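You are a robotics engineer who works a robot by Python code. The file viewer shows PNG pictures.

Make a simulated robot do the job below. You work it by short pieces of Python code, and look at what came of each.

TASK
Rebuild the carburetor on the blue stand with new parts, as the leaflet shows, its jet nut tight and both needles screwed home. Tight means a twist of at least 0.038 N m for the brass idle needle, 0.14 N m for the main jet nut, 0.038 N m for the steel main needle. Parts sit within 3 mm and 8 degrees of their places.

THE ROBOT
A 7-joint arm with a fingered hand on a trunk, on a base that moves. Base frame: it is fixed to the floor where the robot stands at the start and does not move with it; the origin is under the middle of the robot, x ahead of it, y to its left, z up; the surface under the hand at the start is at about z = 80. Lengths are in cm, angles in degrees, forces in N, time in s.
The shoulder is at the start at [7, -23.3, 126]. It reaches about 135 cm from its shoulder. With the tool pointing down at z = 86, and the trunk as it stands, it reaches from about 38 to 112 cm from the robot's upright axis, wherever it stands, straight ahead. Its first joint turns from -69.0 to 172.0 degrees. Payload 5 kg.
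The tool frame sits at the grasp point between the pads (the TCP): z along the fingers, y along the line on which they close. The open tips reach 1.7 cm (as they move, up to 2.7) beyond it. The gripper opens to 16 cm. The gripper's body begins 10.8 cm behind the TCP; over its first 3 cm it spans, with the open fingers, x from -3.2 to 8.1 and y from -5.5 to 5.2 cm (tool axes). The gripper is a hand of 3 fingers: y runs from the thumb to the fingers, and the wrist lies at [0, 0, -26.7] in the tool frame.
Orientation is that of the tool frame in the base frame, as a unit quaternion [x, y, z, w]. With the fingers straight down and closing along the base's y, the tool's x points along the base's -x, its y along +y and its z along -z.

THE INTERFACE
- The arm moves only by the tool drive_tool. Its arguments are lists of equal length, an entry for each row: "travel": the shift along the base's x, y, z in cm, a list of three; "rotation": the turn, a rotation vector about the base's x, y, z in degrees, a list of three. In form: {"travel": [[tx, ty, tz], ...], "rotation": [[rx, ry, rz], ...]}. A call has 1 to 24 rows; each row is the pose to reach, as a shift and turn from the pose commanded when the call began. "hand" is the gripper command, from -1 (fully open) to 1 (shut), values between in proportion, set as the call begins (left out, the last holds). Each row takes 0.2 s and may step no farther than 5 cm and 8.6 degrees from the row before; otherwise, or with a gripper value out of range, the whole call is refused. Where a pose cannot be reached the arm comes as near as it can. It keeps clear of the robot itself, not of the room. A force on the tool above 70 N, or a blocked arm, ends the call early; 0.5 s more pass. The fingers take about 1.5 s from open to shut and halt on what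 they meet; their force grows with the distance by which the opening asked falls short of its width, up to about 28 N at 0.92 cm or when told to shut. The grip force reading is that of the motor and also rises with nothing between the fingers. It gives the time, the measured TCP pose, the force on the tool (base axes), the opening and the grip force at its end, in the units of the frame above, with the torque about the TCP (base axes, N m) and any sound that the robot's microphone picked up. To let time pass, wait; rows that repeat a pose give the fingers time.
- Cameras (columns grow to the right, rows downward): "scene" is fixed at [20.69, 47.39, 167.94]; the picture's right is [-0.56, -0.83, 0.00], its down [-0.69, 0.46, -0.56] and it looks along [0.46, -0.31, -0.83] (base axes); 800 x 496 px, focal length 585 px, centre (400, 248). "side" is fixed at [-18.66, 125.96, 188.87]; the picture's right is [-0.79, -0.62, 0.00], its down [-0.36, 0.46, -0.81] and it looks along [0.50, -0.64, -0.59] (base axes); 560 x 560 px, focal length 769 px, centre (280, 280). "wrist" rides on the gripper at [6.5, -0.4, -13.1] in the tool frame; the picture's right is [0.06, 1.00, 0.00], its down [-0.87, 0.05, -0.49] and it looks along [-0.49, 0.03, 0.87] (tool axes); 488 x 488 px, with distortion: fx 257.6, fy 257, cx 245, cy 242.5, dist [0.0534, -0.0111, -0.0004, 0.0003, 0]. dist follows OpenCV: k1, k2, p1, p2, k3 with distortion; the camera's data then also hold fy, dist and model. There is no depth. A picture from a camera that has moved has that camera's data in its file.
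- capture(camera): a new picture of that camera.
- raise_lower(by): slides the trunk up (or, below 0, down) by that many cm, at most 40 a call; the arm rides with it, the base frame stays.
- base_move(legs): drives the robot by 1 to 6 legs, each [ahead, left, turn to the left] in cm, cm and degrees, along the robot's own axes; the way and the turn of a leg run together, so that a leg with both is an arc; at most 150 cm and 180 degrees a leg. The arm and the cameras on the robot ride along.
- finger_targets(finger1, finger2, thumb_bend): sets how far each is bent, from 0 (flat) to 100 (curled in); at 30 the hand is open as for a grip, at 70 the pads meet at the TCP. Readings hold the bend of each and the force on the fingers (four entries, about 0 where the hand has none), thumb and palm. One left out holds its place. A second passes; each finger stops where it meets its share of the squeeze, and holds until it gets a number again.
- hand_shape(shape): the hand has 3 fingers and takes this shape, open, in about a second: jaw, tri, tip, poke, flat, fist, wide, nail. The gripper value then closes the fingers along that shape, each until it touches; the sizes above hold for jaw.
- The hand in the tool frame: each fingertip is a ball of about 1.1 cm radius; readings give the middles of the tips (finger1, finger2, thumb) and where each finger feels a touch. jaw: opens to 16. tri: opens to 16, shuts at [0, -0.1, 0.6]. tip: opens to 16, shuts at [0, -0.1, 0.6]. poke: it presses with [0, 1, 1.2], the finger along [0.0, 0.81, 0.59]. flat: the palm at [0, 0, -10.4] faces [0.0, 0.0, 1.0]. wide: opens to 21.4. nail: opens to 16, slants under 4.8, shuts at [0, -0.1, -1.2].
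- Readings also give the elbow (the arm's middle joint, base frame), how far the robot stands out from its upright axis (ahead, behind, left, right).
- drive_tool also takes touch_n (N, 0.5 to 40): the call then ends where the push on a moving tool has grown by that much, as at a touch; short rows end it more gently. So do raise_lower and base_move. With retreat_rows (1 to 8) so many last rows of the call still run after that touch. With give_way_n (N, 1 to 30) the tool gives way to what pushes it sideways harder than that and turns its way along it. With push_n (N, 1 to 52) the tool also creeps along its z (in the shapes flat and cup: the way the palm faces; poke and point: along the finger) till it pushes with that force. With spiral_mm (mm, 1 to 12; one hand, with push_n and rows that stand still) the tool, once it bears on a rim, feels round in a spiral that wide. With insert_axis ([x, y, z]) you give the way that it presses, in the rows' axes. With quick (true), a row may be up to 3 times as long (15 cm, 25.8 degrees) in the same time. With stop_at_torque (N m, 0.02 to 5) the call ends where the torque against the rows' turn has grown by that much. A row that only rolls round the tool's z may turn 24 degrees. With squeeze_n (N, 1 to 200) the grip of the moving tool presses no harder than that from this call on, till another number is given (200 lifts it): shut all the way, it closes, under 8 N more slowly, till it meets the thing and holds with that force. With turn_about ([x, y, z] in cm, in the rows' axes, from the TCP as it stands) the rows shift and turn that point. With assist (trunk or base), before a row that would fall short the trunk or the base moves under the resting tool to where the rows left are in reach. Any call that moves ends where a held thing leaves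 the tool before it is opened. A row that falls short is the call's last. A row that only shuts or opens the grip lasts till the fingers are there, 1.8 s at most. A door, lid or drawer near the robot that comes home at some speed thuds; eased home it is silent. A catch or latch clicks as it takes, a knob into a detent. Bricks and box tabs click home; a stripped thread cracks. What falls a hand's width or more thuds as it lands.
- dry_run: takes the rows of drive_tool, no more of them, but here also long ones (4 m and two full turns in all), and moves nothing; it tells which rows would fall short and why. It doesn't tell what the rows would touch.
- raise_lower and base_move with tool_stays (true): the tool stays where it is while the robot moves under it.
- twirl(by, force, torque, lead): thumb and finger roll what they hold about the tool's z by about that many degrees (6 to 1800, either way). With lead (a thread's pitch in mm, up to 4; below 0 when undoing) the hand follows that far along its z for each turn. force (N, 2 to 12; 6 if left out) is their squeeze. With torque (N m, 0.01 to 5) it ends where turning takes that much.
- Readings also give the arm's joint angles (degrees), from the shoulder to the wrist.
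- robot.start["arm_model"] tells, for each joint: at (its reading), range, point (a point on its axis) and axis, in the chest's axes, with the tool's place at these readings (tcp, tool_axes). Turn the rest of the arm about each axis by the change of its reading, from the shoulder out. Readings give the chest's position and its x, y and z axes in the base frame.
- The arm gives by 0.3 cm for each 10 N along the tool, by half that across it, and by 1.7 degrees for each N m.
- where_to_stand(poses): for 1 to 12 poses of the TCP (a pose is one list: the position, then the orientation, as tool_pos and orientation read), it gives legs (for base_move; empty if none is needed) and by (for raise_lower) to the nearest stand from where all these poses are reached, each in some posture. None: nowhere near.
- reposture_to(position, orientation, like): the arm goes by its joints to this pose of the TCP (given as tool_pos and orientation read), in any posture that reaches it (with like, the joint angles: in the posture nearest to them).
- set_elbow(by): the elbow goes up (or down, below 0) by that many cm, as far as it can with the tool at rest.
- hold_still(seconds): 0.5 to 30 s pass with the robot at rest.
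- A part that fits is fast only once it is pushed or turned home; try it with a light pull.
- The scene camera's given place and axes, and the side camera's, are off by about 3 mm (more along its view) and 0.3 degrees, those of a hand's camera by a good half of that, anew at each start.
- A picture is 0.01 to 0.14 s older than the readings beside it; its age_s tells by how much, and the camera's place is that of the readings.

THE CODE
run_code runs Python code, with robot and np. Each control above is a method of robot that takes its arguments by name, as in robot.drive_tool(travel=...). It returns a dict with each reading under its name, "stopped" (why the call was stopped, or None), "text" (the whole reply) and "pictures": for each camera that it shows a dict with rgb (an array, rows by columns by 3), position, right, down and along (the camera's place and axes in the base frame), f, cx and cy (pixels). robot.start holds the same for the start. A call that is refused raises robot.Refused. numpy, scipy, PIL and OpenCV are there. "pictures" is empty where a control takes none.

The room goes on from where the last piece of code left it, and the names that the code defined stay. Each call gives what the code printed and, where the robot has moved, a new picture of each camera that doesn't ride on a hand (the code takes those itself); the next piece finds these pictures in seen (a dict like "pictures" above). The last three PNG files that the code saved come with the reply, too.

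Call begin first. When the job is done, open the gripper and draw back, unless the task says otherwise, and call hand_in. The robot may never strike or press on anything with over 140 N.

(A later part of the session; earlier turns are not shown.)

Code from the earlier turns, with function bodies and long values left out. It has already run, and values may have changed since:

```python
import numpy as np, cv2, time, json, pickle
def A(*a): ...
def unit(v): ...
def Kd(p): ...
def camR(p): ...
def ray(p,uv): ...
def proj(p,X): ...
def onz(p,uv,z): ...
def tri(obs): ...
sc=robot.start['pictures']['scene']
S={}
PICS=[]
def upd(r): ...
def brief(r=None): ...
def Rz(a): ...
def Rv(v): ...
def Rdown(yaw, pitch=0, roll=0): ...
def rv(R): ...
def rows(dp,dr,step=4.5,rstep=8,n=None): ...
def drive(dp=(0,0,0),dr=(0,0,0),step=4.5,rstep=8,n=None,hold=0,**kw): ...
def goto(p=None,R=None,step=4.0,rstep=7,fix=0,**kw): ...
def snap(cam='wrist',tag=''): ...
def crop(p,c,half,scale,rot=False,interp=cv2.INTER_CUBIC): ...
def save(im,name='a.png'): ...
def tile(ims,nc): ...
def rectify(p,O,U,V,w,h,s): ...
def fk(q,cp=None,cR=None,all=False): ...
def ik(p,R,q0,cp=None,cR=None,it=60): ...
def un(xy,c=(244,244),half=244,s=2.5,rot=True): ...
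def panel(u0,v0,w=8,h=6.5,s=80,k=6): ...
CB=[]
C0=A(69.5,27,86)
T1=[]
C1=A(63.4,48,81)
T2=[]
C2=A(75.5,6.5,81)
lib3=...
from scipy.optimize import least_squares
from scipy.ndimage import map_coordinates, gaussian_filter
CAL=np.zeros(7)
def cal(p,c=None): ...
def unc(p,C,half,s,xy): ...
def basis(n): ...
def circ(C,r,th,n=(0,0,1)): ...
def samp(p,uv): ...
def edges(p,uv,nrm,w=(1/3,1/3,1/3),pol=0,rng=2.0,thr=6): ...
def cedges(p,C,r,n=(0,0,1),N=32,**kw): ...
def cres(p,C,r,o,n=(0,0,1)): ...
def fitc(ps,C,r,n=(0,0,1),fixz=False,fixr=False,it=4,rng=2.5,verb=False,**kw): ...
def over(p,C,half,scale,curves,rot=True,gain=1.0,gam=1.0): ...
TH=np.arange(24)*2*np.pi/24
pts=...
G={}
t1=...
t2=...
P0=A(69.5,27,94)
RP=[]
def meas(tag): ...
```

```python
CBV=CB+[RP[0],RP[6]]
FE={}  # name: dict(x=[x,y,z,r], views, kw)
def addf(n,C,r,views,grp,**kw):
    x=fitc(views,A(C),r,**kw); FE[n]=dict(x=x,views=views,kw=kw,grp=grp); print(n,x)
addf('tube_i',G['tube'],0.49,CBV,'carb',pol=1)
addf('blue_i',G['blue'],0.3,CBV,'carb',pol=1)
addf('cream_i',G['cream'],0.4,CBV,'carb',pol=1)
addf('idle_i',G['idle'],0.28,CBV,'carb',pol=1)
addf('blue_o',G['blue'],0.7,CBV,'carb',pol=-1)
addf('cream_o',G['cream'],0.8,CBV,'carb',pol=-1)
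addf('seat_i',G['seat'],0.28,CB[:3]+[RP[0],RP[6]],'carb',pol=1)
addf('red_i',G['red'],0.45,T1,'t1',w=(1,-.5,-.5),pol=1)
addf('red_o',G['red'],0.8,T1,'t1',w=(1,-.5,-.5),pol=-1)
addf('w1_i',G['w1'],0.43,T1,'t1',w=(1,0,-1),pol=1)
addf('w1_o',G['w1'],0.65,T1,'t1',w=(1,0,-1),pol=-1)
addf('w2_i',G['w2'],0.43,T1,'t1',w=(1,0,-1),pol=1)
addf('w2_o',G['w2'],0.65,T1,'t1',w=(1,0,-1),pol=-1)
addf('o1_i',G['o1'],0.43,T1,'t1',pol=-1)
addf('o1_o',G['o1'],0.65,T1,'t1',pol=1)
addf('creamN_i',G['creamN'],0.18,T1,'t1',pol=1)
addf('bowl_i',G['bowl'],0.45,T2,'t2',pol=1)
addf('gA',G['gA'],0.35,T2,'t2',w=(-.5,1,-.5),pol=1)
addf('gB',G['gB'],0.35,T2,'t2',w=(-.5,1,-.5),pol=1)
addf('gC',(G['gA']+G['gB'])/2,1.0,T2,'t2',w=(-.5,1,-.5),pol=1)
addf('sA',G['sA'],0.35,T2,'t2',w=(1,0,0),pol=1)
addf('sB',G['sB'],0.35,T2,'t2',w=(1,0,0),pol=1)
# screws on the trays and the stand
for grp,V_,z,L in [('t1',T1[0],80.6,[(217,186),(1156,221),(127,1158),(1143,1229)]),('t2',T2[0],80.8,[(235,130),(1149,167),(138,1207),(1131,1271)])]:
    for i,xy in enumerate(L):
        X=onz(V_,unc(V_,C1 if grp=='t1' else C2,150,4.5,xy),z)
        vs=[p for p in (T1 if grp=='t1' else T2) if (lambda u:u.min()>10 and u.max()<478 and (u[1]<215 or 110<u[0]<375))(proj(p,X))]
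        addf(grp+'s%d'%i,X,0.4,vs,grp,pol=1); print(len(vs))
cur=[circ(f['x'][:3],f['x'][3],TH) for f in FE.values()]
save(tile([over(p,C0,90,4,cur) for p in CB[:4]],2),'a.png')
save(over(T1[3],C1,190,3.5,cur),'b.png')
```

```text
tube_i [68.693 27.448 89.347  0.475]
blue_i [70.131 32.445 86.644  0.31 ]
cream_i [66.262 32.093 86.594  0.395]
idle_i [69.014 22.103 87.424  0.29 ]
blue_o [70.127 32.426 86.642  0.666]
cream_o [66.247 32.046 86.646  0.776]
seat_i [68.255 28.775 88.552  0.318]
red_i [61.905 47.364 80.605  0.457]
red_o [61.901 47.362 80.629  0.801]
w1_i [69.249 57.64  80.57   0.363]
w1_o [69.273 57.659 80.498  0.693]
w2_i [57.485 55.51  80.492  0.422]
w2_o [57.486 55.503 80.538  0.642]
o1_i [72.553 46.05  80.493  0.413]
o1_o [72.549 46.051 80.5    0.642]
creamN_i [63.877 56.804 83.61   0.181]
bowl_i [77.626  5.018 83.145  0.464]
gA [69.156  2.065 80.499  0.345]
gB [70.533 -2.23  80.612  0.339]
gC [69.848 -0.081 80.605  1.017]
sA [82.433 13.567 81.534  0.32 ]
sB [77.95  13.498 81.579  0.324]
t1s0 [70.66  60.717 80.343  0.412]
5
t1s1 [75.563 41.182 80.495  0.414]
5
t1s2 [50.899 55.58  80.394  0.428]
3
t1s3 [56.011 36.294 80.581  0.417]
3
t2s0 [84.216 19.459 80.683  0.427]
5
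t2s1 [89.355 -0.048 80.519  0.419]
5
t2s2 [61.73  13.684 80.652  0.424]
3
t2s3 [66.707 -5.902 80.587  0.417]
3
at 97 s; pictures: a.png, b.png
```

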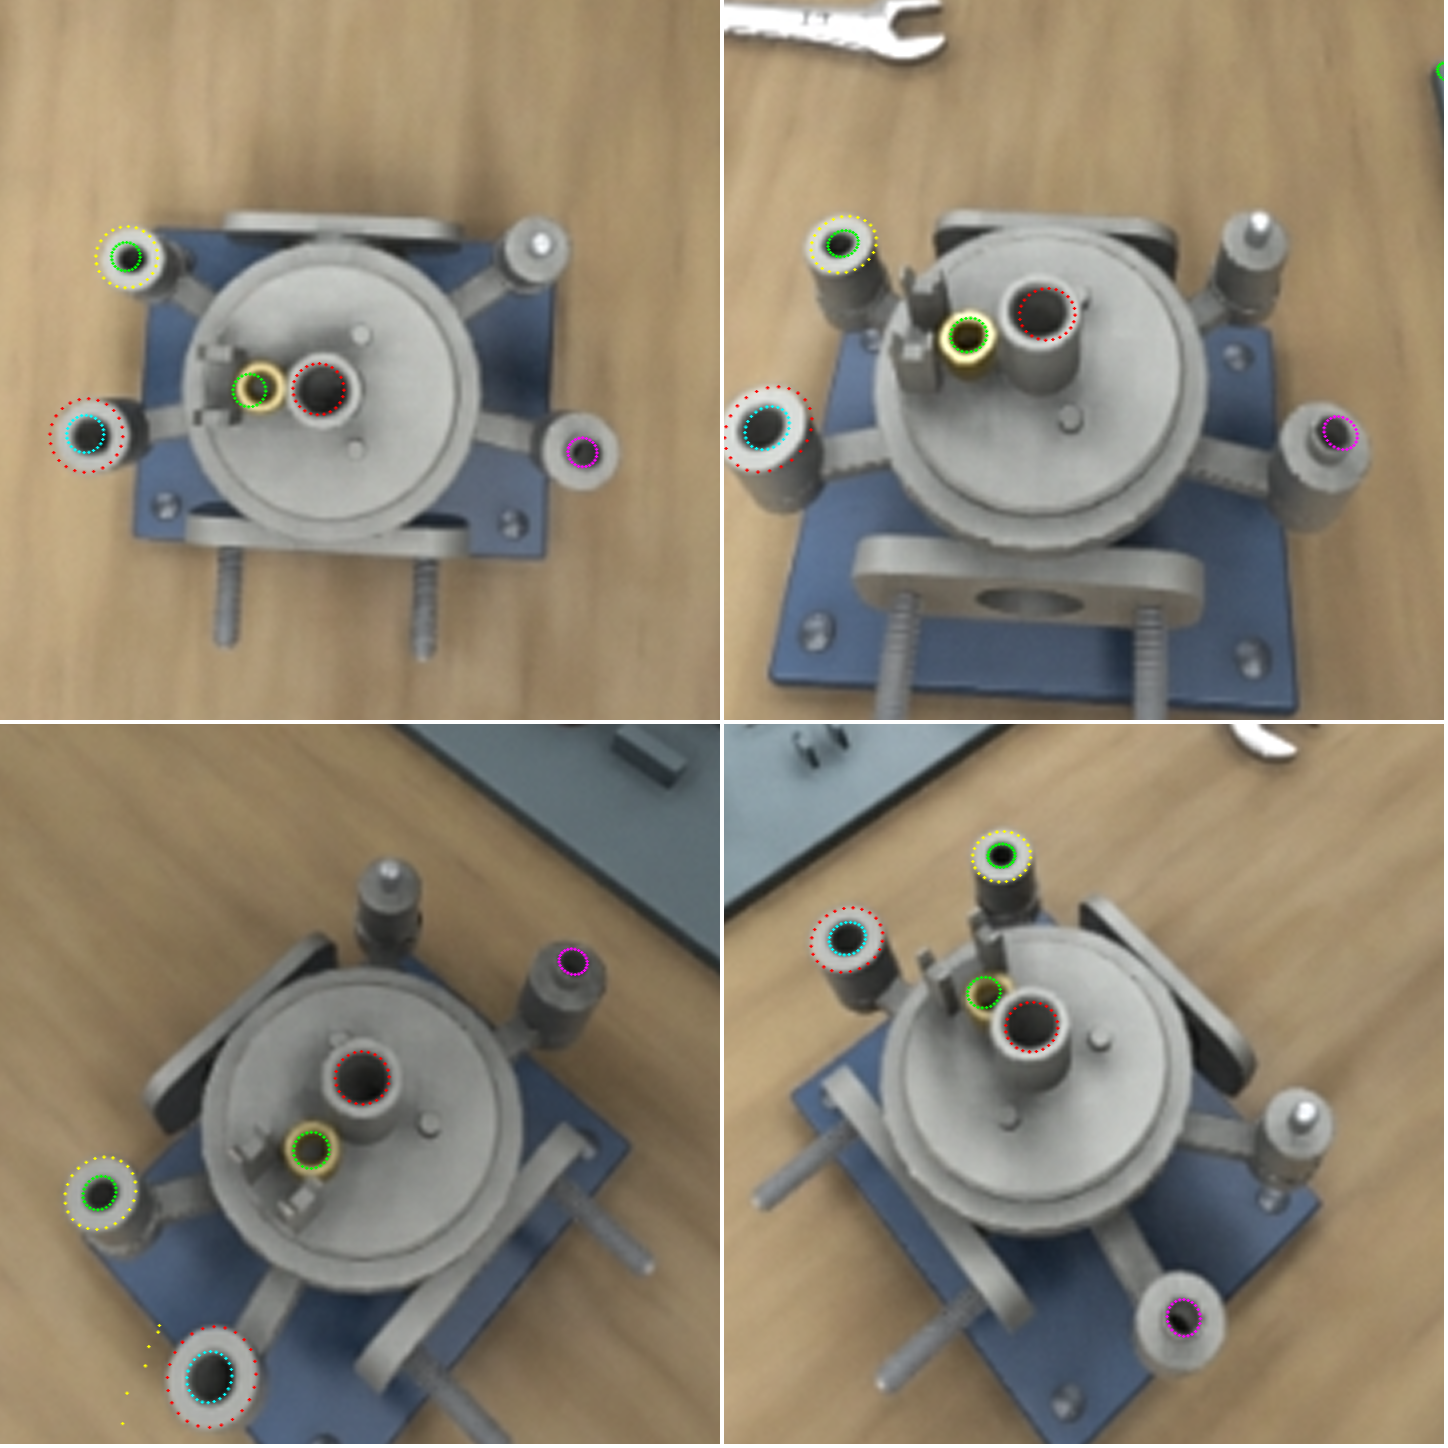

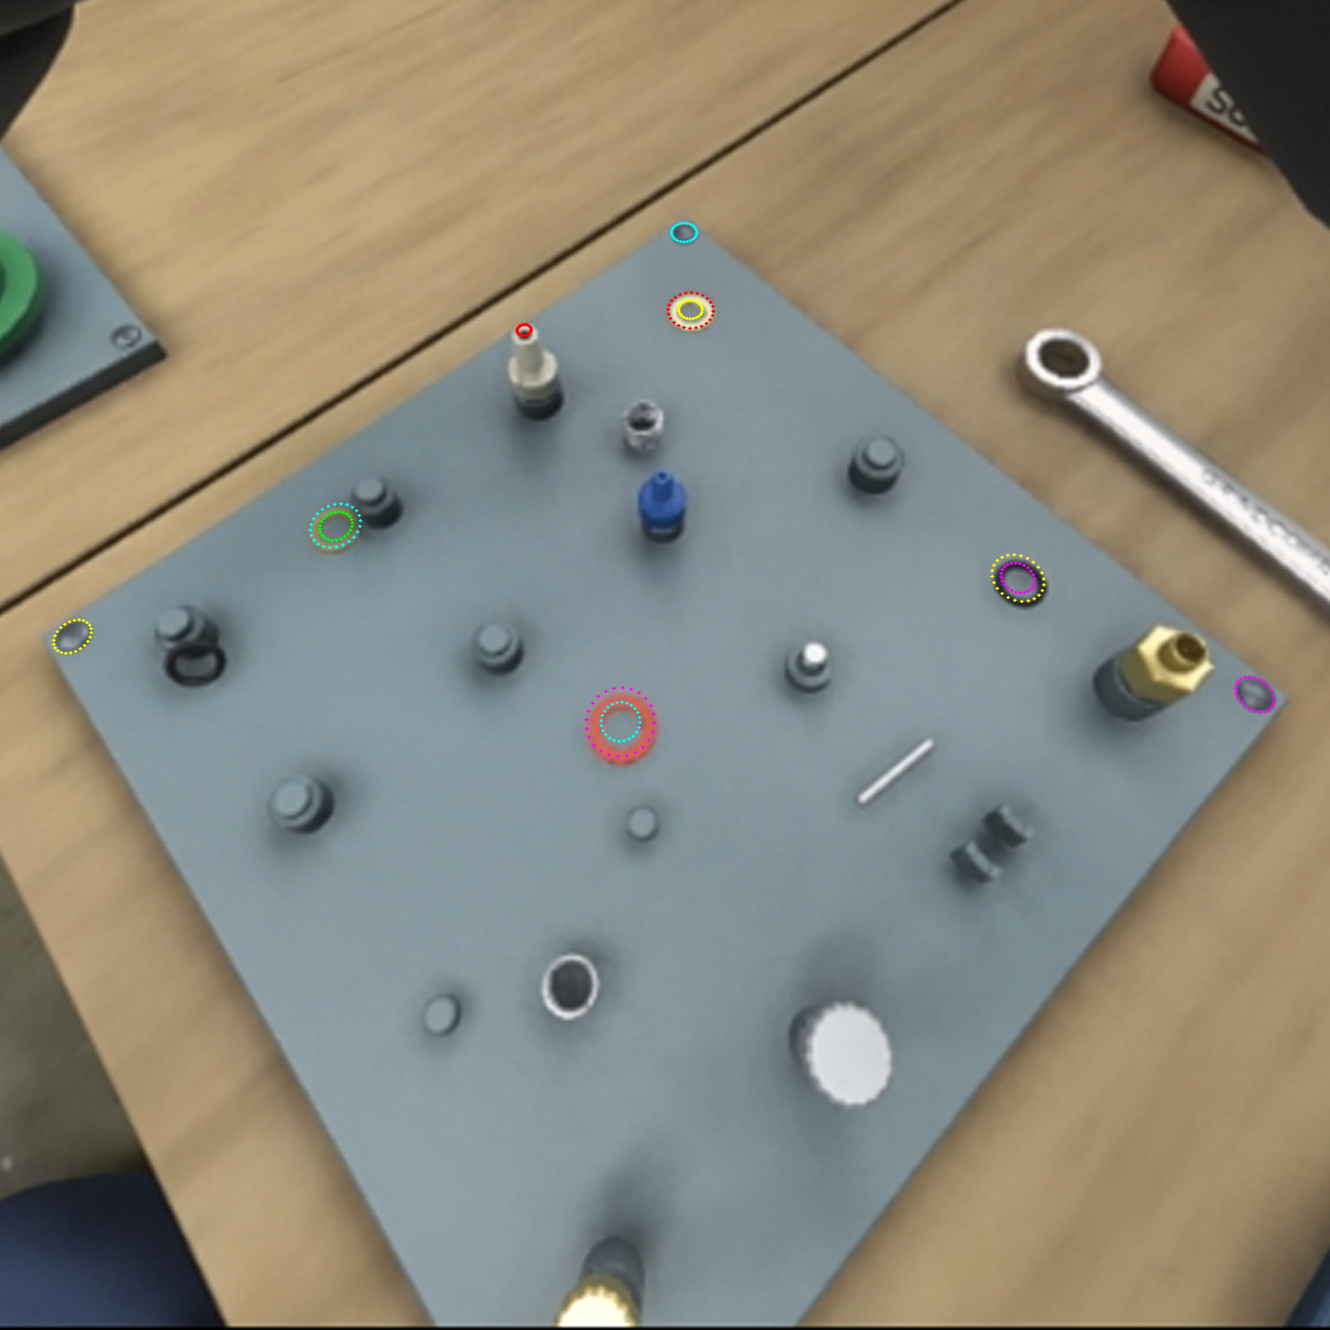

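```python
lib4 = r'''
def cal(p,c=None,d=None):
    c=CAL if c is None else c
    if p.get('cam','x')!='wrist': return p
    if 'flt' not in p: p['flt']=p['rgb'].astype(np.float32)
    R=camR(p); u,_,vt=np.linalg.svd(R); R=u@vt
    q=dict(p); d=p.get('d',np.zeros(6)) if d is None else d
    q['position']=p['position']+R@c[:3]+d[:3]; R2=Rv(d[3:6])@R@Rv(c[3:6])
    q['right'],q['down'],q['along']=R2.T; q['f']=p['f']*(1+c[6]); q['fy']=p['fy']*(1+c[6]); q['cam']='wristcal'
    return q
def obs1(p,x,rng=3.0,n=(0,0,1),minfrac=0.6,**kw):
    q=cal(p); u=proj(q,x[:3])
    if u.min()<8 or u.max()>480: return None
    try:
        y=fitc([q],x[:3],x[3],n=n,fixz=True,rng=rng,**kw)
    except Exception as e: return None
    o=cedges(q,y[:3],y[3],n,rng=1.25,**kw); r=cres(q,y[:3],y[3],o,n)
    good=(abs(r)<0.4).sum()/32
    if good<minfrac or abs(y[3]-x[3])>0.07: return None
    return proj(q,y[:3]),good,y[3]
def BA(FE,freecal=True):
    global CAL
    names=list(FE); views={}; O=[]
    for k,n in enumerate(names):
        for p in FE[n]['views']:
            o=obs1(p,FE[n]['x'],**FE[n]['kw'])
            if o is not None: views[p['id']]=p; O.append((k,p['id'],o[0],o[1],o[2]))
    ids=list(views); ix={i:j for j,i in enumerate(ids)}
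    x0=np.r_[CAL,np.concatenate([views[i].get('d',np.zeros(6)) for i in ids]),np.concatenate([FE[n]['x'][:3] for n in names])]
    nv=len(ids); c0=CAL.copy()
    byv={i:[o for o in O if o[1]==i] for i in ids}
    def f(x):
        c=x[:7]; D=x[7:7+6*nv].reshape(-1,6); X=x[7+6*nv:].reshape(-1,3); r=[]
        for i in ids:
            q=cal(views[i],c,D[ix[i]]); oo=byv[i]
            e=(proj(q,X[[o[0] for o in oo]])-np.array([o[2] for o in oo])).ravel()/0.12
            r.append(np.sign(e)*np.sqrt(4*np.log1p(e*e/4)))
        r.append((D/A(.07,.07,.07,.07,.07,.07)).ravel())
        r.append(c/A(.15,.15,.15,.17,.17,.17,.002) if freecal else (c-c0)*1e5)
        r.append((X-np.array([FE[n]['x'][:3] for n in names])).ravel()/2)
        return np.concatenate(r)
    s=least_squares(f,x0,x_scale=np.r_[np.full(6,.1),.002,np.full(len(x0)-7,.1)]); x=s.x
    CAL=x[:7]; D=x[7:7+6*nv].reshape(-1,6); X=x[7+6*nv:].reshape(-1,3)
    for i in ids: views[i]['d']=D[ix[i]]
    for k,n in enumerate(names):
        rr=[o[4] for o in O if o[0]==k]; FE[n]['x']=np.r_[X[k],np.median(rr) if rr else FE[n]['x'][3]]; FE[n]['n']=len(rr)
    cov=np.linalg.inv(s.jac.T@s.jac)
    print('CAL',CAL,'sd',np.sqrt(np.diag(cov))[:7],'rms',np.sqrt(np.mean(s.fun[:2*len(O)]**2))*0.12,len(O))
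    return ids,D
'''
open('lib4.py','w').write(lib4); exec(lib4)
FE['seat_i']['x'][:3]=G['seat']; FE['tube_i']['x'][:3]=G['tube']
for n,X in [('pegA',(62.9,44.9,80.9))]: pass
for it in range(3): ids,D=BA(FE)
for i,d in zip(ids,D): print(i,PICS[i]['tag'],d)
for n,f in FE.items(): print(n,f['x'],f['n'])
```

```text
CAL [-0.063  0.01  -0.005 -0.139  0.094 -0.13  -0.001] sd [0.027 0.047 0.126 0.045 0.059 0.096 0.001] rms 0.05617867459382318 159
CAL [-0.063  0.018  0.012 -0.14   0.094 -0.13  -0.001] sd [0.027 0.047 0.126 0.045 0.059 0.096 0.001] rms 0.05615741389904405 159
CAL [-0.063  0.02   0.017 -0.14   0.094 -0.13  -0.001] sd [0.027 0.047 0.126 0.045 0.059 0.096 0.001] rms 0.05614780661654809 159
22 ('carb', 14, -25) [-0.058  0.114  0.035  0.048  0.021  0.02 ]
23 ('carb', 14, 10) [ 0.041 -0.078  0.007 -0.009 -0.038  0.038]
24 ('carb', -35, 0) [ 0.056  0.024 -0.023  0.024 -0.03  -0.027]
25 ('carb', 59, 0) [-0.029  0.006 -0.072  0.004  0.006  0.025]
26 ('carb', 104, 0) [-0.031  0.012  0.054 -0.007 -0.013 -0.027]
27 ('carb', 149, 0) [ 0.044  0.067  0.029  0.012 -0.001 -0.019]
38 down [-0.056  0.     0.021  0.01   0.044 -0.021]
44 (0, -2, 0) [ 0.034 -0.145 -0.053 -0.076  0.027 -0.013]
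28 ('t1', 14, -25) [0.013 0.043 0.002 0.024 0.017 0.027]
29 ('t1', 14, 10) [ 0.042 -0.069 -0.066 -0.016  0.02  -0.035]
30 ('t1', -35, 0) [-0.007  0.016  0.061 -0.015 -0.056 -0.02 ]
31 ('t1', 59, 0) [-0.011  0.099  0.018  0.016 -0.021 -0.038]
32 ('t1', 104, 0) [-0.037 -0.089 -0.015 -0.012  0.04   0.072]
33 ('t2', 14, -25) [ 0.026  0.029  0.011  0.017  0.019 -0.018]
34 ('t2', 14, 10) [-0.013  0.034  0.031 -0.019 -0.043 -0.019]
35 ('t2', -35, 0) [-0.028 -0.064  0.002 -0.047  0.005 -0.003]
36 ('t2', 59, 0) [-0.019 -0.006  0.005  0.014  0.08   0.083]
37 ('t2', 104, 0) [ 0.034  0.008 -0.049  0.032 -0.069 -0.048]
tube_i [68.711 27.465 89.601  0.484] 8
blue_i [70.115 32.376 86.846  0.299] 8
cream_i [66.282 32.003 86.833  0.396] 8
idle_i [69.044 22.163 87.652  0.284] 8
blue_o [70.114 32.359 86.873  0.667] 8
cream_o [66.287 31.976 86.877  0.764] 8
seat_i [68.381 28.709 88.489  0.321] 5
red_i [61.928 47.307 80.82   0.461] 5
red_o [61.926 47.308 80.83   0.799] 5
w1_i [69.206 57.558 80.788  0.36 ] 5
w1_o [69.207 57.562 80.785  0.678] 5
w2_i [57.522 55.389 80.792  0.382] 5
w2_o [57.525 55.389 80.798  0.659] 5
o1_i [72.403 45.995 80.838  0.411] 5
o1_o [72.399 45.999 80.852  0.632] 5
creamN_i [63.865 56.723 83.769  0.164] 5
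bowl_i [77.696  5.053 83.227  0.462] 5
gA [69.246  2.077 80.873  0.337] 5
gB [70.612 -2.161 80.912  0.331] 5
gC [69.929 -0.045 80.873  1.004] 5
sA [82.471 13.587 81.654  0.321] 5
sB [78.007 13.517 81.667  0.327] 5
t1s0 [70.541 60.571 80.712  0.42 ] 5
t1s1 [75.503 41.349 80.753  0.415] 4
t1s2 [51.117 55.485 80.765  0.428] 3
t1s3 [56.105 36.304 80.779  0.416] 3
t2s0 [84.251 19.491 80.787  0.42 ] 5
t2s1 [89.247  0.079 80.829  0.417] 5
t2s2 [61.897 13.653 80.809  0.429] 3
t2s3 [66.928 -5.751 80.771  0.411] 3
at 97 s; pictures: none, as the robot has not moved
```

```python
goto((62,40,105),Rdown(14,0))
ims=[]; HS={}
for sh in ['nail','tip']:
    upd(robot.hand_shape(shape=sh))
    for h in [0,0.4,0.6,0.8,0.9,1.0]:
        r=drive(hand=h,hold=3); p=snap(tag=(sh,h)); HS[sh,h]=p
        print(sh,h,r['finger_gap'],r['fingertips'],r['bend'],r['gripper_force'],r['finger forces'])
        if h in(0.6,0.8,1.0): ims.append(crop(p,(245,270),120,2.,rot=True,))
save(255*(tile(ims,3)/255.)**0.6,'a.png')
print(r['text'])
```

```text
nail 0 7.92 [[1.44, 5.01, 0.57], [-1.5, 5.03, 0.62], [0.0, -5.13, 0.53]] [50.0, 50.0, 50.0] 0.0 [0.0, 0.0, 0.0, 0.1, 0.0, 0.0]
nail 0.4 4.87 [[1.48, 3.57, -1.2], [-1.59, 3.6, -1.29], [-0.02, -3.58, -1.28]] [62.0, 62.0, 46.0] 0.0 [0.1, 0.1, 0.1, 0.0, 0.1, 0.0]
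nail 0.6 3.1 [[1.52, 2.66, -1.2], [-1.55, 2.6, -1.15], [0.07, -2.82, -1.35]] [67.0, 67.0, 53.0] 0.0 [0.0, 0.0, 0.0, 0.0, 0.0, 0.0]
nail 0.8 1.5 [[1.52, 1.8, -1.16], [-1.49, 1.89, -1.23], [-0.02, -1.91, -1.34]] [71.0, 71.0, 57.0] 0.1 [0.1, 0.1, 0.1, 0.0, 0.0, 0.1]
nail 0.9 0.85 [[1.5, 1.43, -1.24], [-1.49, 1.39, -1.17], [0.0, -1.59, -1.29]] [73.0, 73.0, 59.0] 0.1 [0.0, 0.2, 0.0, 0.0, 0.0, 0.0]
nail 1.0 0.0 [[1.53, 0.34, -1.4], [-1.46, 0.41, -1.38], [0.0, -0.37, -1.58]] [77.0, 77.0, 86.0] 27.8 [0.1, 0.0, 0.0, 0.0, 0.1, 0.1]
tip 0 7.99 [[1.5, 5.08, 0.56], [-1.56, 5.08, 0.58], [0.01, -5.2, 0.55]] [50.0, 50.0, 50.0] 0.0 [0.1, 0.0, 0.0, 0.1, 0.0, 0.0]
tip 0.4 4.69 [[1.5, 3.39, 0.64], [-1.52, 3.4, 0.75], [-0.01, -3.57, 0.52]] [58.0, 58.0, 58.0] 0.1 [0.1, 0.0, 0.0, 0.0, 0.1, 0.0]
tip 0.6 3.12 [[1.55, 2.56, 0.52], [-1.56, 2.62, 0.53], [0.0, -2.77, 0.48]] [62.0, 62.0, 62.0] 0.1 [0.0, 0.1, 0.1, 0.1, 0.1, 0.1]
tip 0.8 1.57 [[1.53, 1.8, 0.59], [-1.46, 1.79, 0.66], [0.01, -1.95, 0.49]] [66.0, 66.0, 66.0] 0.0 [0.1, 0.0, 0.1, 0.1, 0.0, 0.0]
tip 0.9 0.75 [[1.54, 1.38, 0.6], [-1.47, 1.39, 0.57], [0.01, -1.53, 0.53]] [68.0, 68.0, 68.0] 0.1 [0.0, 0.0, 0.1, 0.0, 0.0, 0.0]
tip 1.0 0.0 [[1.48, 0.33, 0.45], [-1.51, 0.39, 0.38], [0.04, -0.38, 0.19]] [72.0, 72.0, 71.0] 28.6 [0.0, 0.0, 0.1, 0.0, 0.1, 0.1]
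time: 121.9
tool_pos: [62.09, 40.1, 104.95]
orientation: [-0.12, 0.993, -0.001, 0.003]
wrist_force: [0.7, -0.3, -0.2]
mean force: [0.07, -0.15, -0.15]
torque: [0.0, 0.01, 0.0]
finger_gap: 0.0
gripper_force: 28.6
shape: tip
bend: [72.0, 72.0, 71.0]
finger forces: [0.0, 0.0, 0.1, 0.0, 0.1, 0.1]
fingertips: [[1.48, 0.33, 0.45], [-1.51, 0.39, 0.38], [0.04, -0.38, 0.19]]
joint angles: [120.1, 9.4, -106.5, 110.8, -69.0, 23.4, 87.5]
elbow: [55.74, -0.85, 153.09]
joints allow a turn about the tool's z of: [80.0, -270.0]
trunk travel left (down, up): [-65.0, 29.0]
robot x, y, heading: [0.13, 27.91, -0.1]
stands out: [67.5, 28.0, 28.0, 37.6]
chest position: [0.62, 28.06, 125.95]
chest axes: [[1.0, -0.0023, -0.0045], [0.0023, 1.0, 0.0017], [0.0045, -0.0017, 1.0]]
at 122 s; pictures: scene, side, a.png
```

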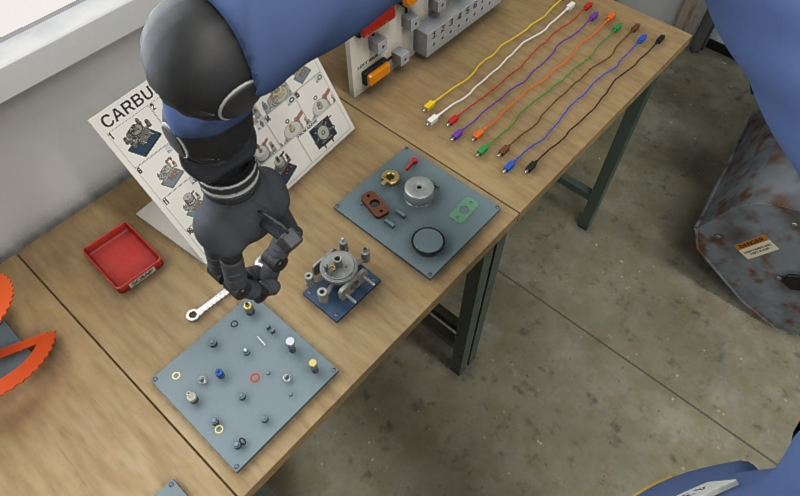

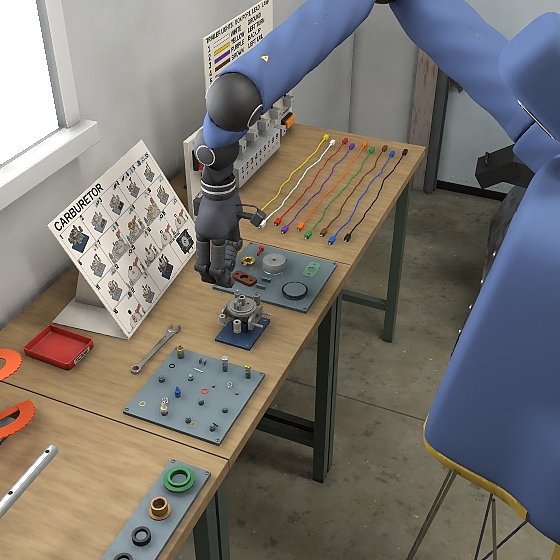

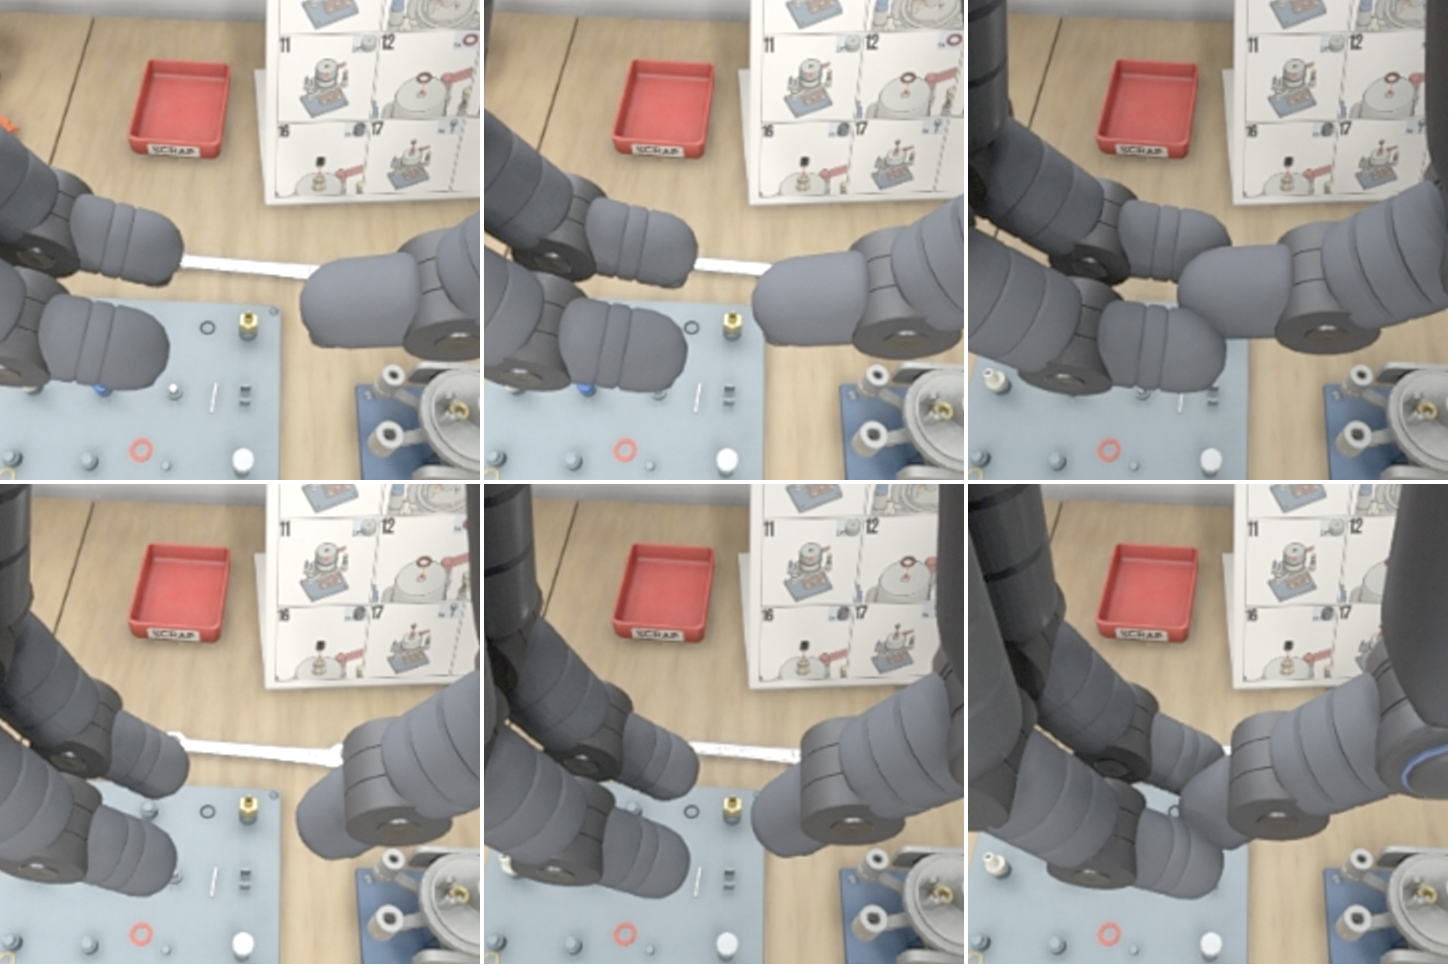

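```python
def bright(im,g=0.55): return 255*(np.clip(im,0,255)/255.)**g
save(bright(tile([crop(HS['nail',h],(245,265),(120,60),5,rot=True) for h in (0.4,0.8)],1)),'a.png')
drive(hand=0.0,hold=3); upd(robot.hand_shape(shape='nail')); drive(hand=0.7,hold=3)
print(S['r']['fingertips'])
for P,R in [((60,30,132),Rdown(60,80)),((62,30,130),Rdown(56,70)),((65,35,130),Rdown(56,90,0))]:
    print(ik(A(P),R,S['r']['joint angles']), proj(sc,A(P)))
```

```text
[[1.44, 2.18, -1.21], [-1.52, 2.14, -1.21], [-0.07, -2.39, -1.25]]
(array([ 95.834,  61.267, -73.226, 143.374, -27.814, -15.634,  23.296]), np.float64(4.6290708848468096e-14), np.float64(0.6257808484190832)) [317.703  84.126]
(array([102.201,  56.736, -74.436, 141.085, -41.398, -14.222,  32.804]), np.float64(3.0094694621142894e-14), np.float64(2.914748802172113)) [309.848  89.007]
(array([ 83.945,  53.607, -74.682, 140.285, -12.6  , -29.456,   6.542]), np.float64(4.2193306778237075e-14), np.float64(3.7145342414964944)) [248.635  91.156]
at 128 s; pictures: scene, side, a.png
```

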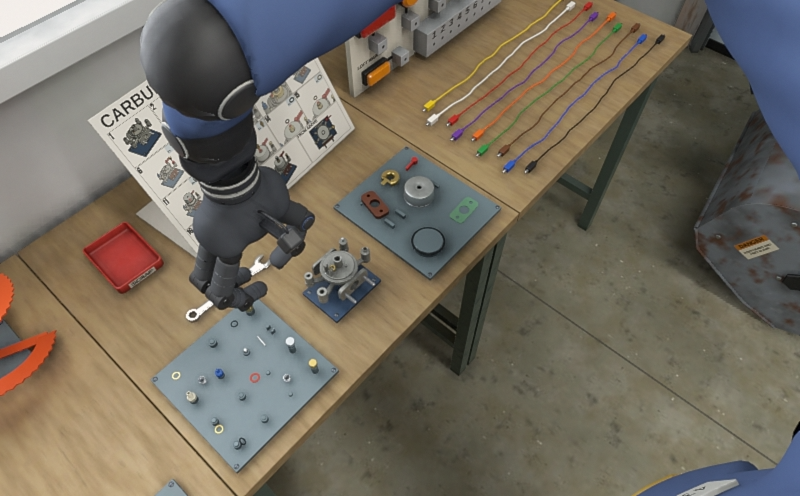

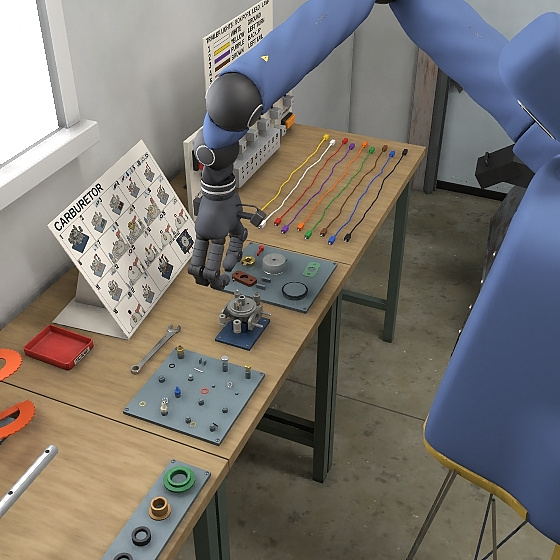

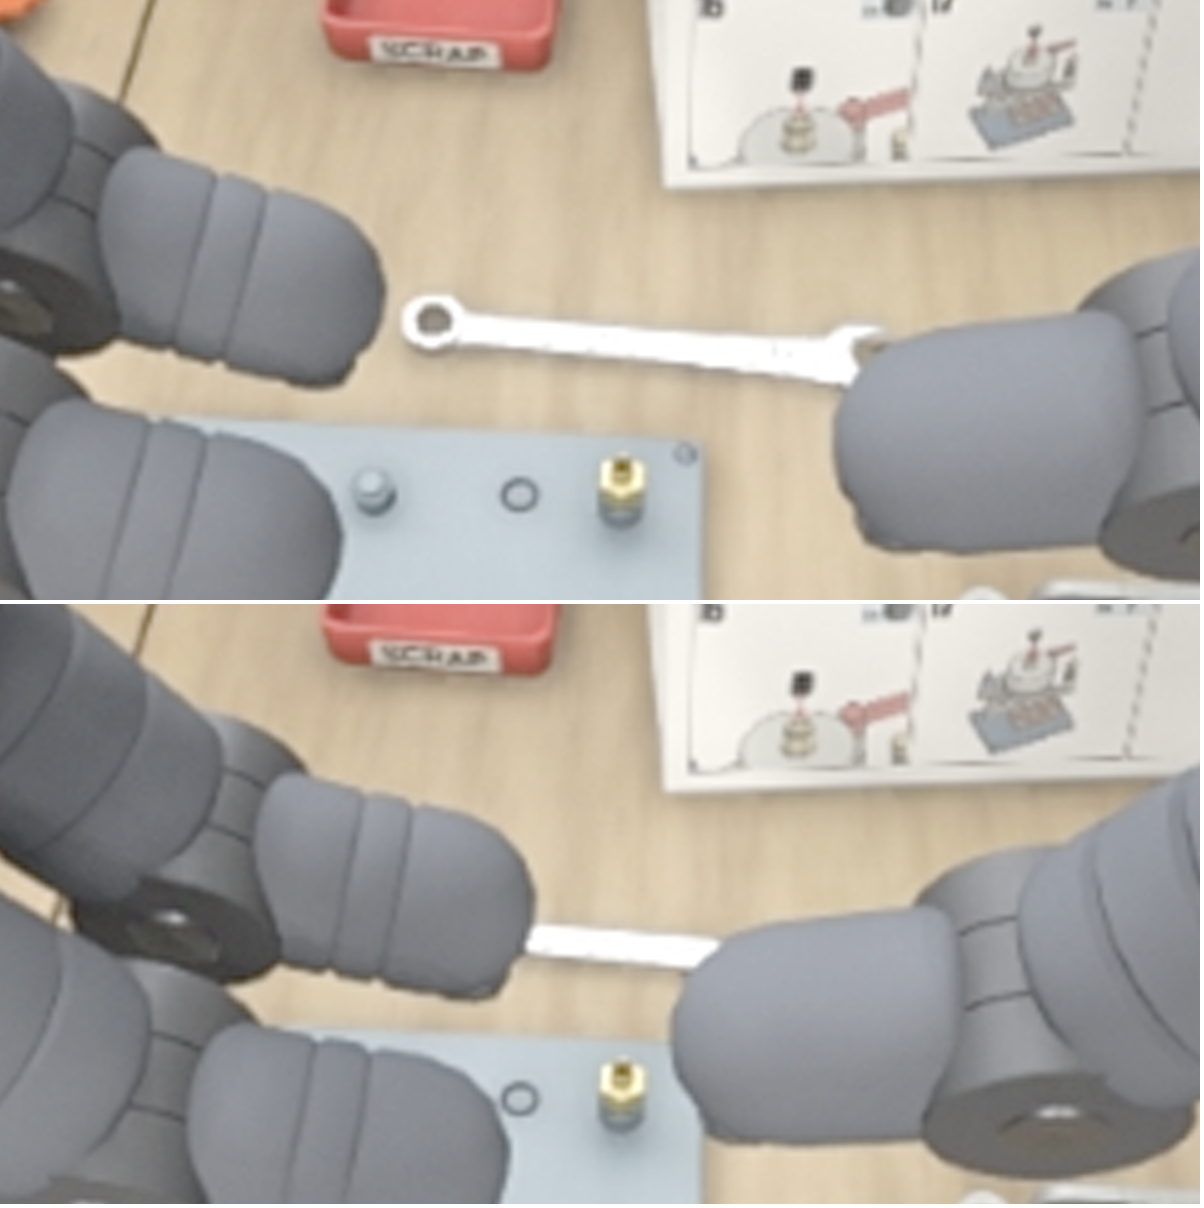

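```python
def Rzx(z,x):
    z=unit(z); x=A(x); x=unit(x-z*(x@z)); return np.c_[x,np.cross(z,x),z]
goto((66,40,125),Rdown(14,0))
P=A(63,46,133); dcam=unit(sc['position']-P); print(dcam,proj(sc,P))
for z in [(0.17,0.98,0),(0.3,0.9,0.3),(0.1,0.8,0.55)]:
    R=Rzx(z,dcam)
    print(ik(P,R,S['r']['joint angles']))
    T,Q=rows(P-S['p'],rv(R@S['R'].T),4,7)
    print(robot.dry_run(travel=T,rotation=Q)['text'][:600])
```

```text
[-0.771  0.025  0.637] [131.965 126.367]
(array([ 73.461,  38.788, -57.743, 128.127, -25.056,  -4.792, 132.607]), np.float64(1.9605741970115485e-14), np.float64(15.873047177239442))
every row is in reach
fingertips at the last pose, as now bent (base frame): [[63.0, 44.8, 135.7], [65.3, 44.4, 133.7], [61.2, 45.0, 131.1]]
(array([ 64.395,  37.787, -64.015, 132.103,   0.676, -15.73 , 117.836]), np.float64(1.5441559793200213e-14), np.float64(11.8967543734596))
every row is in reach
fingertips at the last pose, as now bent (base frame): [[62.7, 44.0, 135.2], [65.0, 44.0, 133.2], [61.2, 45.9, 130.9]]
(array([ 55.329,  32.925, -63.323, 124.278,  12.563,   6.914, 106.849]), np.float64(2.0917677459500862e-14), np.float64(19.721596318049052))
every row is in reach
fingertips at the last pose, as now bent (base frame): [[62.8, 43.5, 134.6], [65.2, 44.2, 133.0], [61.5, 46.2, 130.6]]
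at 131 s; pictures: scene, side
```

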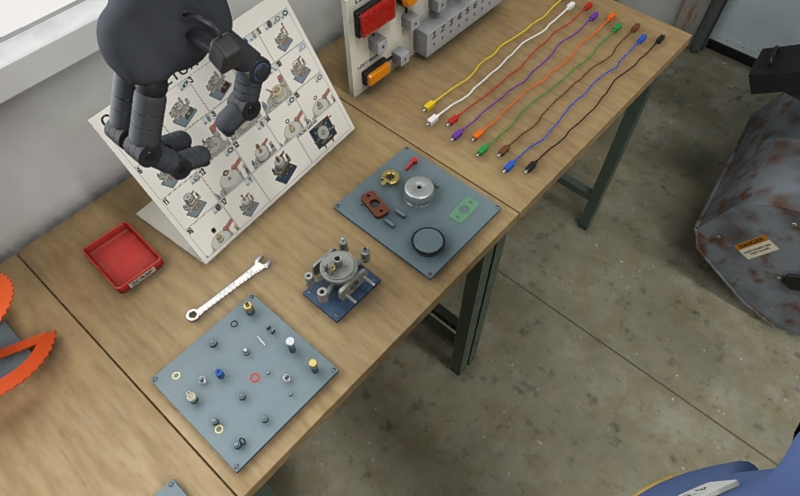

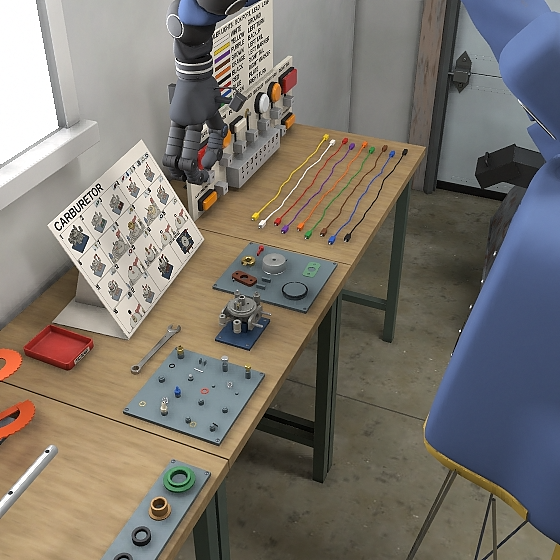

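```python
ims=[]; NV=[]
for z in [(0.17,0.98,0),(-0.15,0.8,0.58)]:
    goto(P,Rzx(z,dcam),hold=1); p=snap('scene'); NV.append(p); print(S['r']['elbow'],S['r']['joint angles'])
    ims.append(bright(crop(p,proj(p,S['p']-S['R'][:,2]),(55,55),6.5),0.55))
save(tile(ims,2),'a.png')
```

```text
[50.9, -30.47, 125.22] [88.2, 42.3, -76.1, 128.6, -11.7, -5.2, 136.4]
[51.75, -23.01, 106.18] [65.0, 33.1, -73.6, 116.2, 20.3, 25.5, 115.0]
at 136 s; pictures: scene, side, a.png
```

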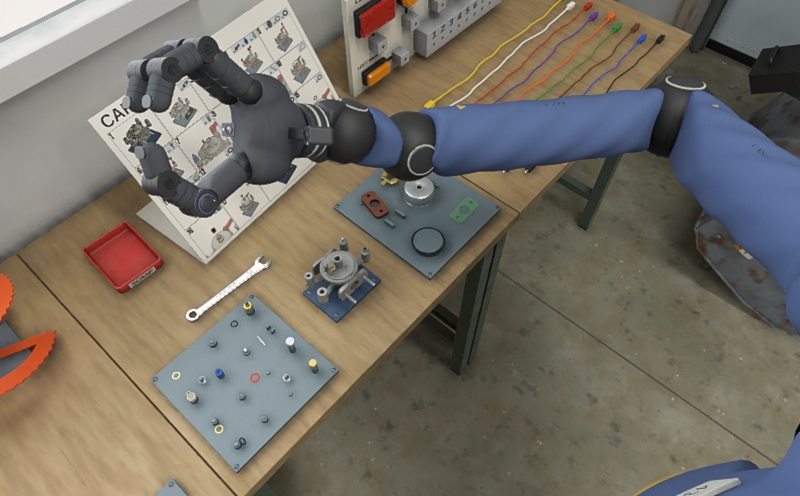

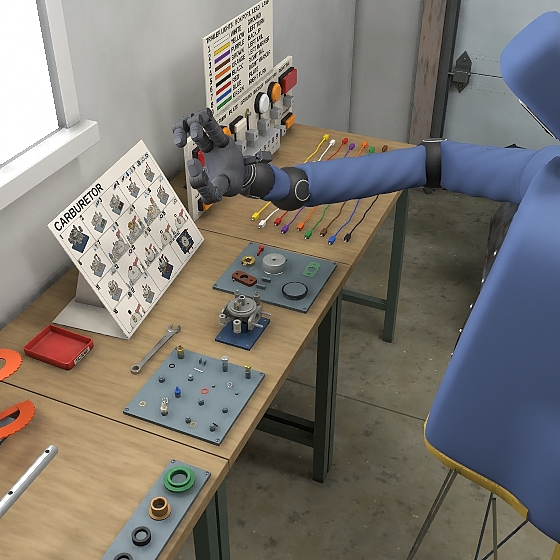

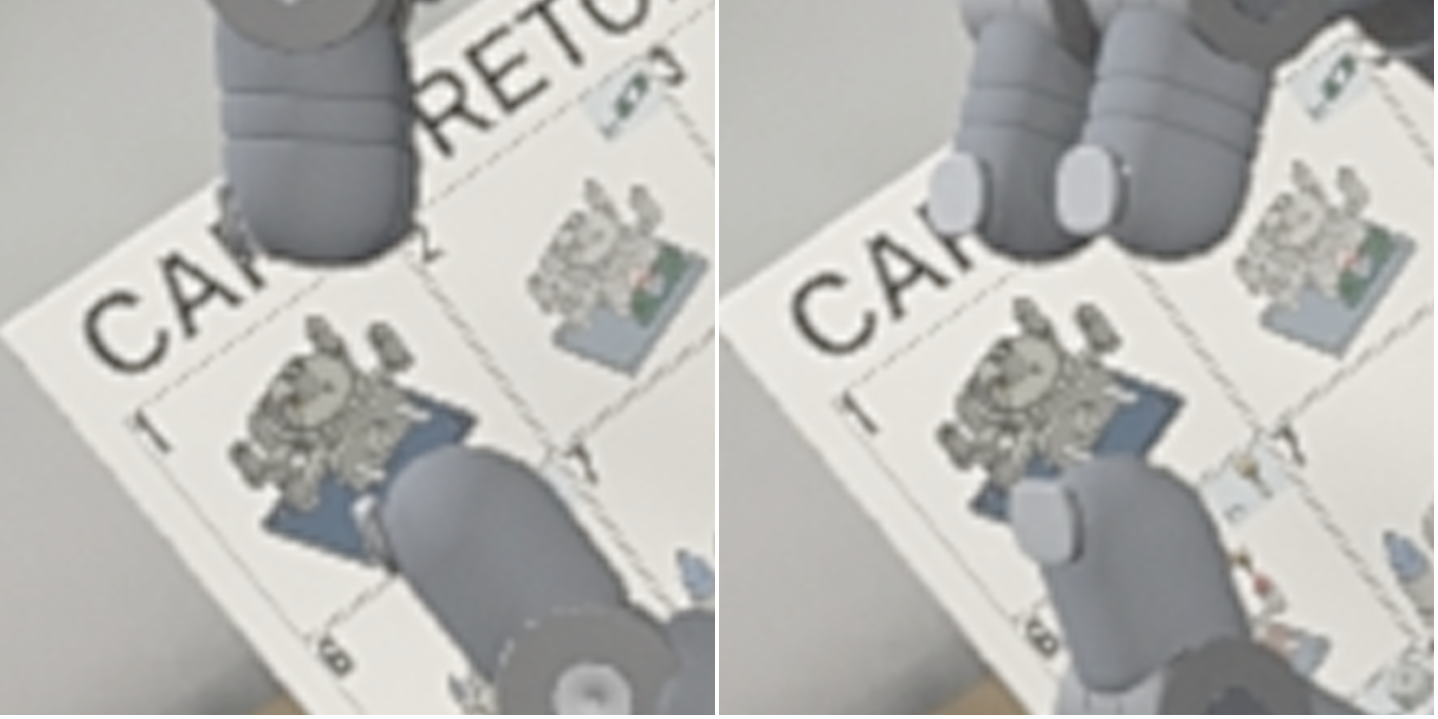

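```python
P=A(60,44,134); dcam=unit(sc['position']-P); z=unit(np.cross(dcam,np.cross(A(0.17,0.98,0),dcam)))
goto(P,Rzx(z,dcam),hold=1)
def prof(p,y0=-10,y1=10,z0=-16,z1=3,s=24,x=0.0,grid=1):
    O=p['tp']+p['tR']@A(x,y0,z0); im=bright(rectify(p,O,p['tR'][:,1],p['tR'][:,2],y1-y0,z1-z0,s),0.6).astype(np.uint8).copy()
    for y in np.arange(np.ceil(y0),y1,grid):
        for zz in np.arange(np.ceil(z0),z1,grid):
            cv2.circle(im,(int((y-y0)*s),int((zz-z0)*s)),2 if (y%5==0 and zz%5==0) else 1,(255,0,0) if (y%5==0 or zz%5==0) else (0,90,255),-1)
    for t in p['tips']: cv2.circle(im,(int((t[1]-y0)*s),int((t[2]-z0)*s)),int(1.1*s),(0,255,0),1)
    return im
PR={}
for sh,hs in [('nail',[0.2,0.55,0.85]),('tip',[0.2,0.55,0.85])]:
    upd(robot.hand_shape(shape=sh))
    for h in hs:
        r=drive(hand=h,hold=4); PR[sh,h]=snap('scene'); print(sh,h,r['finger_gap'],r['fingertips'])
save(tile([prof(p) for p in PR.values()],3),'a.png')
save(tile([prof(PR[k],-5,5,-5,2.5,70,grid=0.5) for k in [('nail',0.55),('nail',0.85),('tip',0.2),('tip',0.85)]],2),'b.png')
```

```text
nail 0.2 6.34 [[1.57, 4.24, -0.03], [-1.49, 4.33, 0.08], [0.03, -4.4, -0.11]]
nail 0.55 3.75 [[1.51, 2.89, -1.2], [-1.55, 2.9, -1.19], [-0.04, -3.07, -1.36]]
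nail 0.85 1.24 [[1.46, 1.58, -1.26], [-1.44, 1.57, -1.1], [0.05, -1.95, -1.48]]
tip 0.2 6.36 [[1.49, 4.24, 0.57], [-1.43, 4.29, 0.58], [-0.06, -4.39, 0.48]]
tip 0.55 3.58 [[1.58, 2.86, 0.61], [-1.46, 2.82, 0.78], [0.0, -3.02, 0.48]]
tip 0.85 1.15 [[1.51, 1.75, 0.69], [-1.55, 1.68, 0.74], [-0.06, -1.82, 0.6]]
at 154 s; pictures: scene, side, a.png, b.png
```

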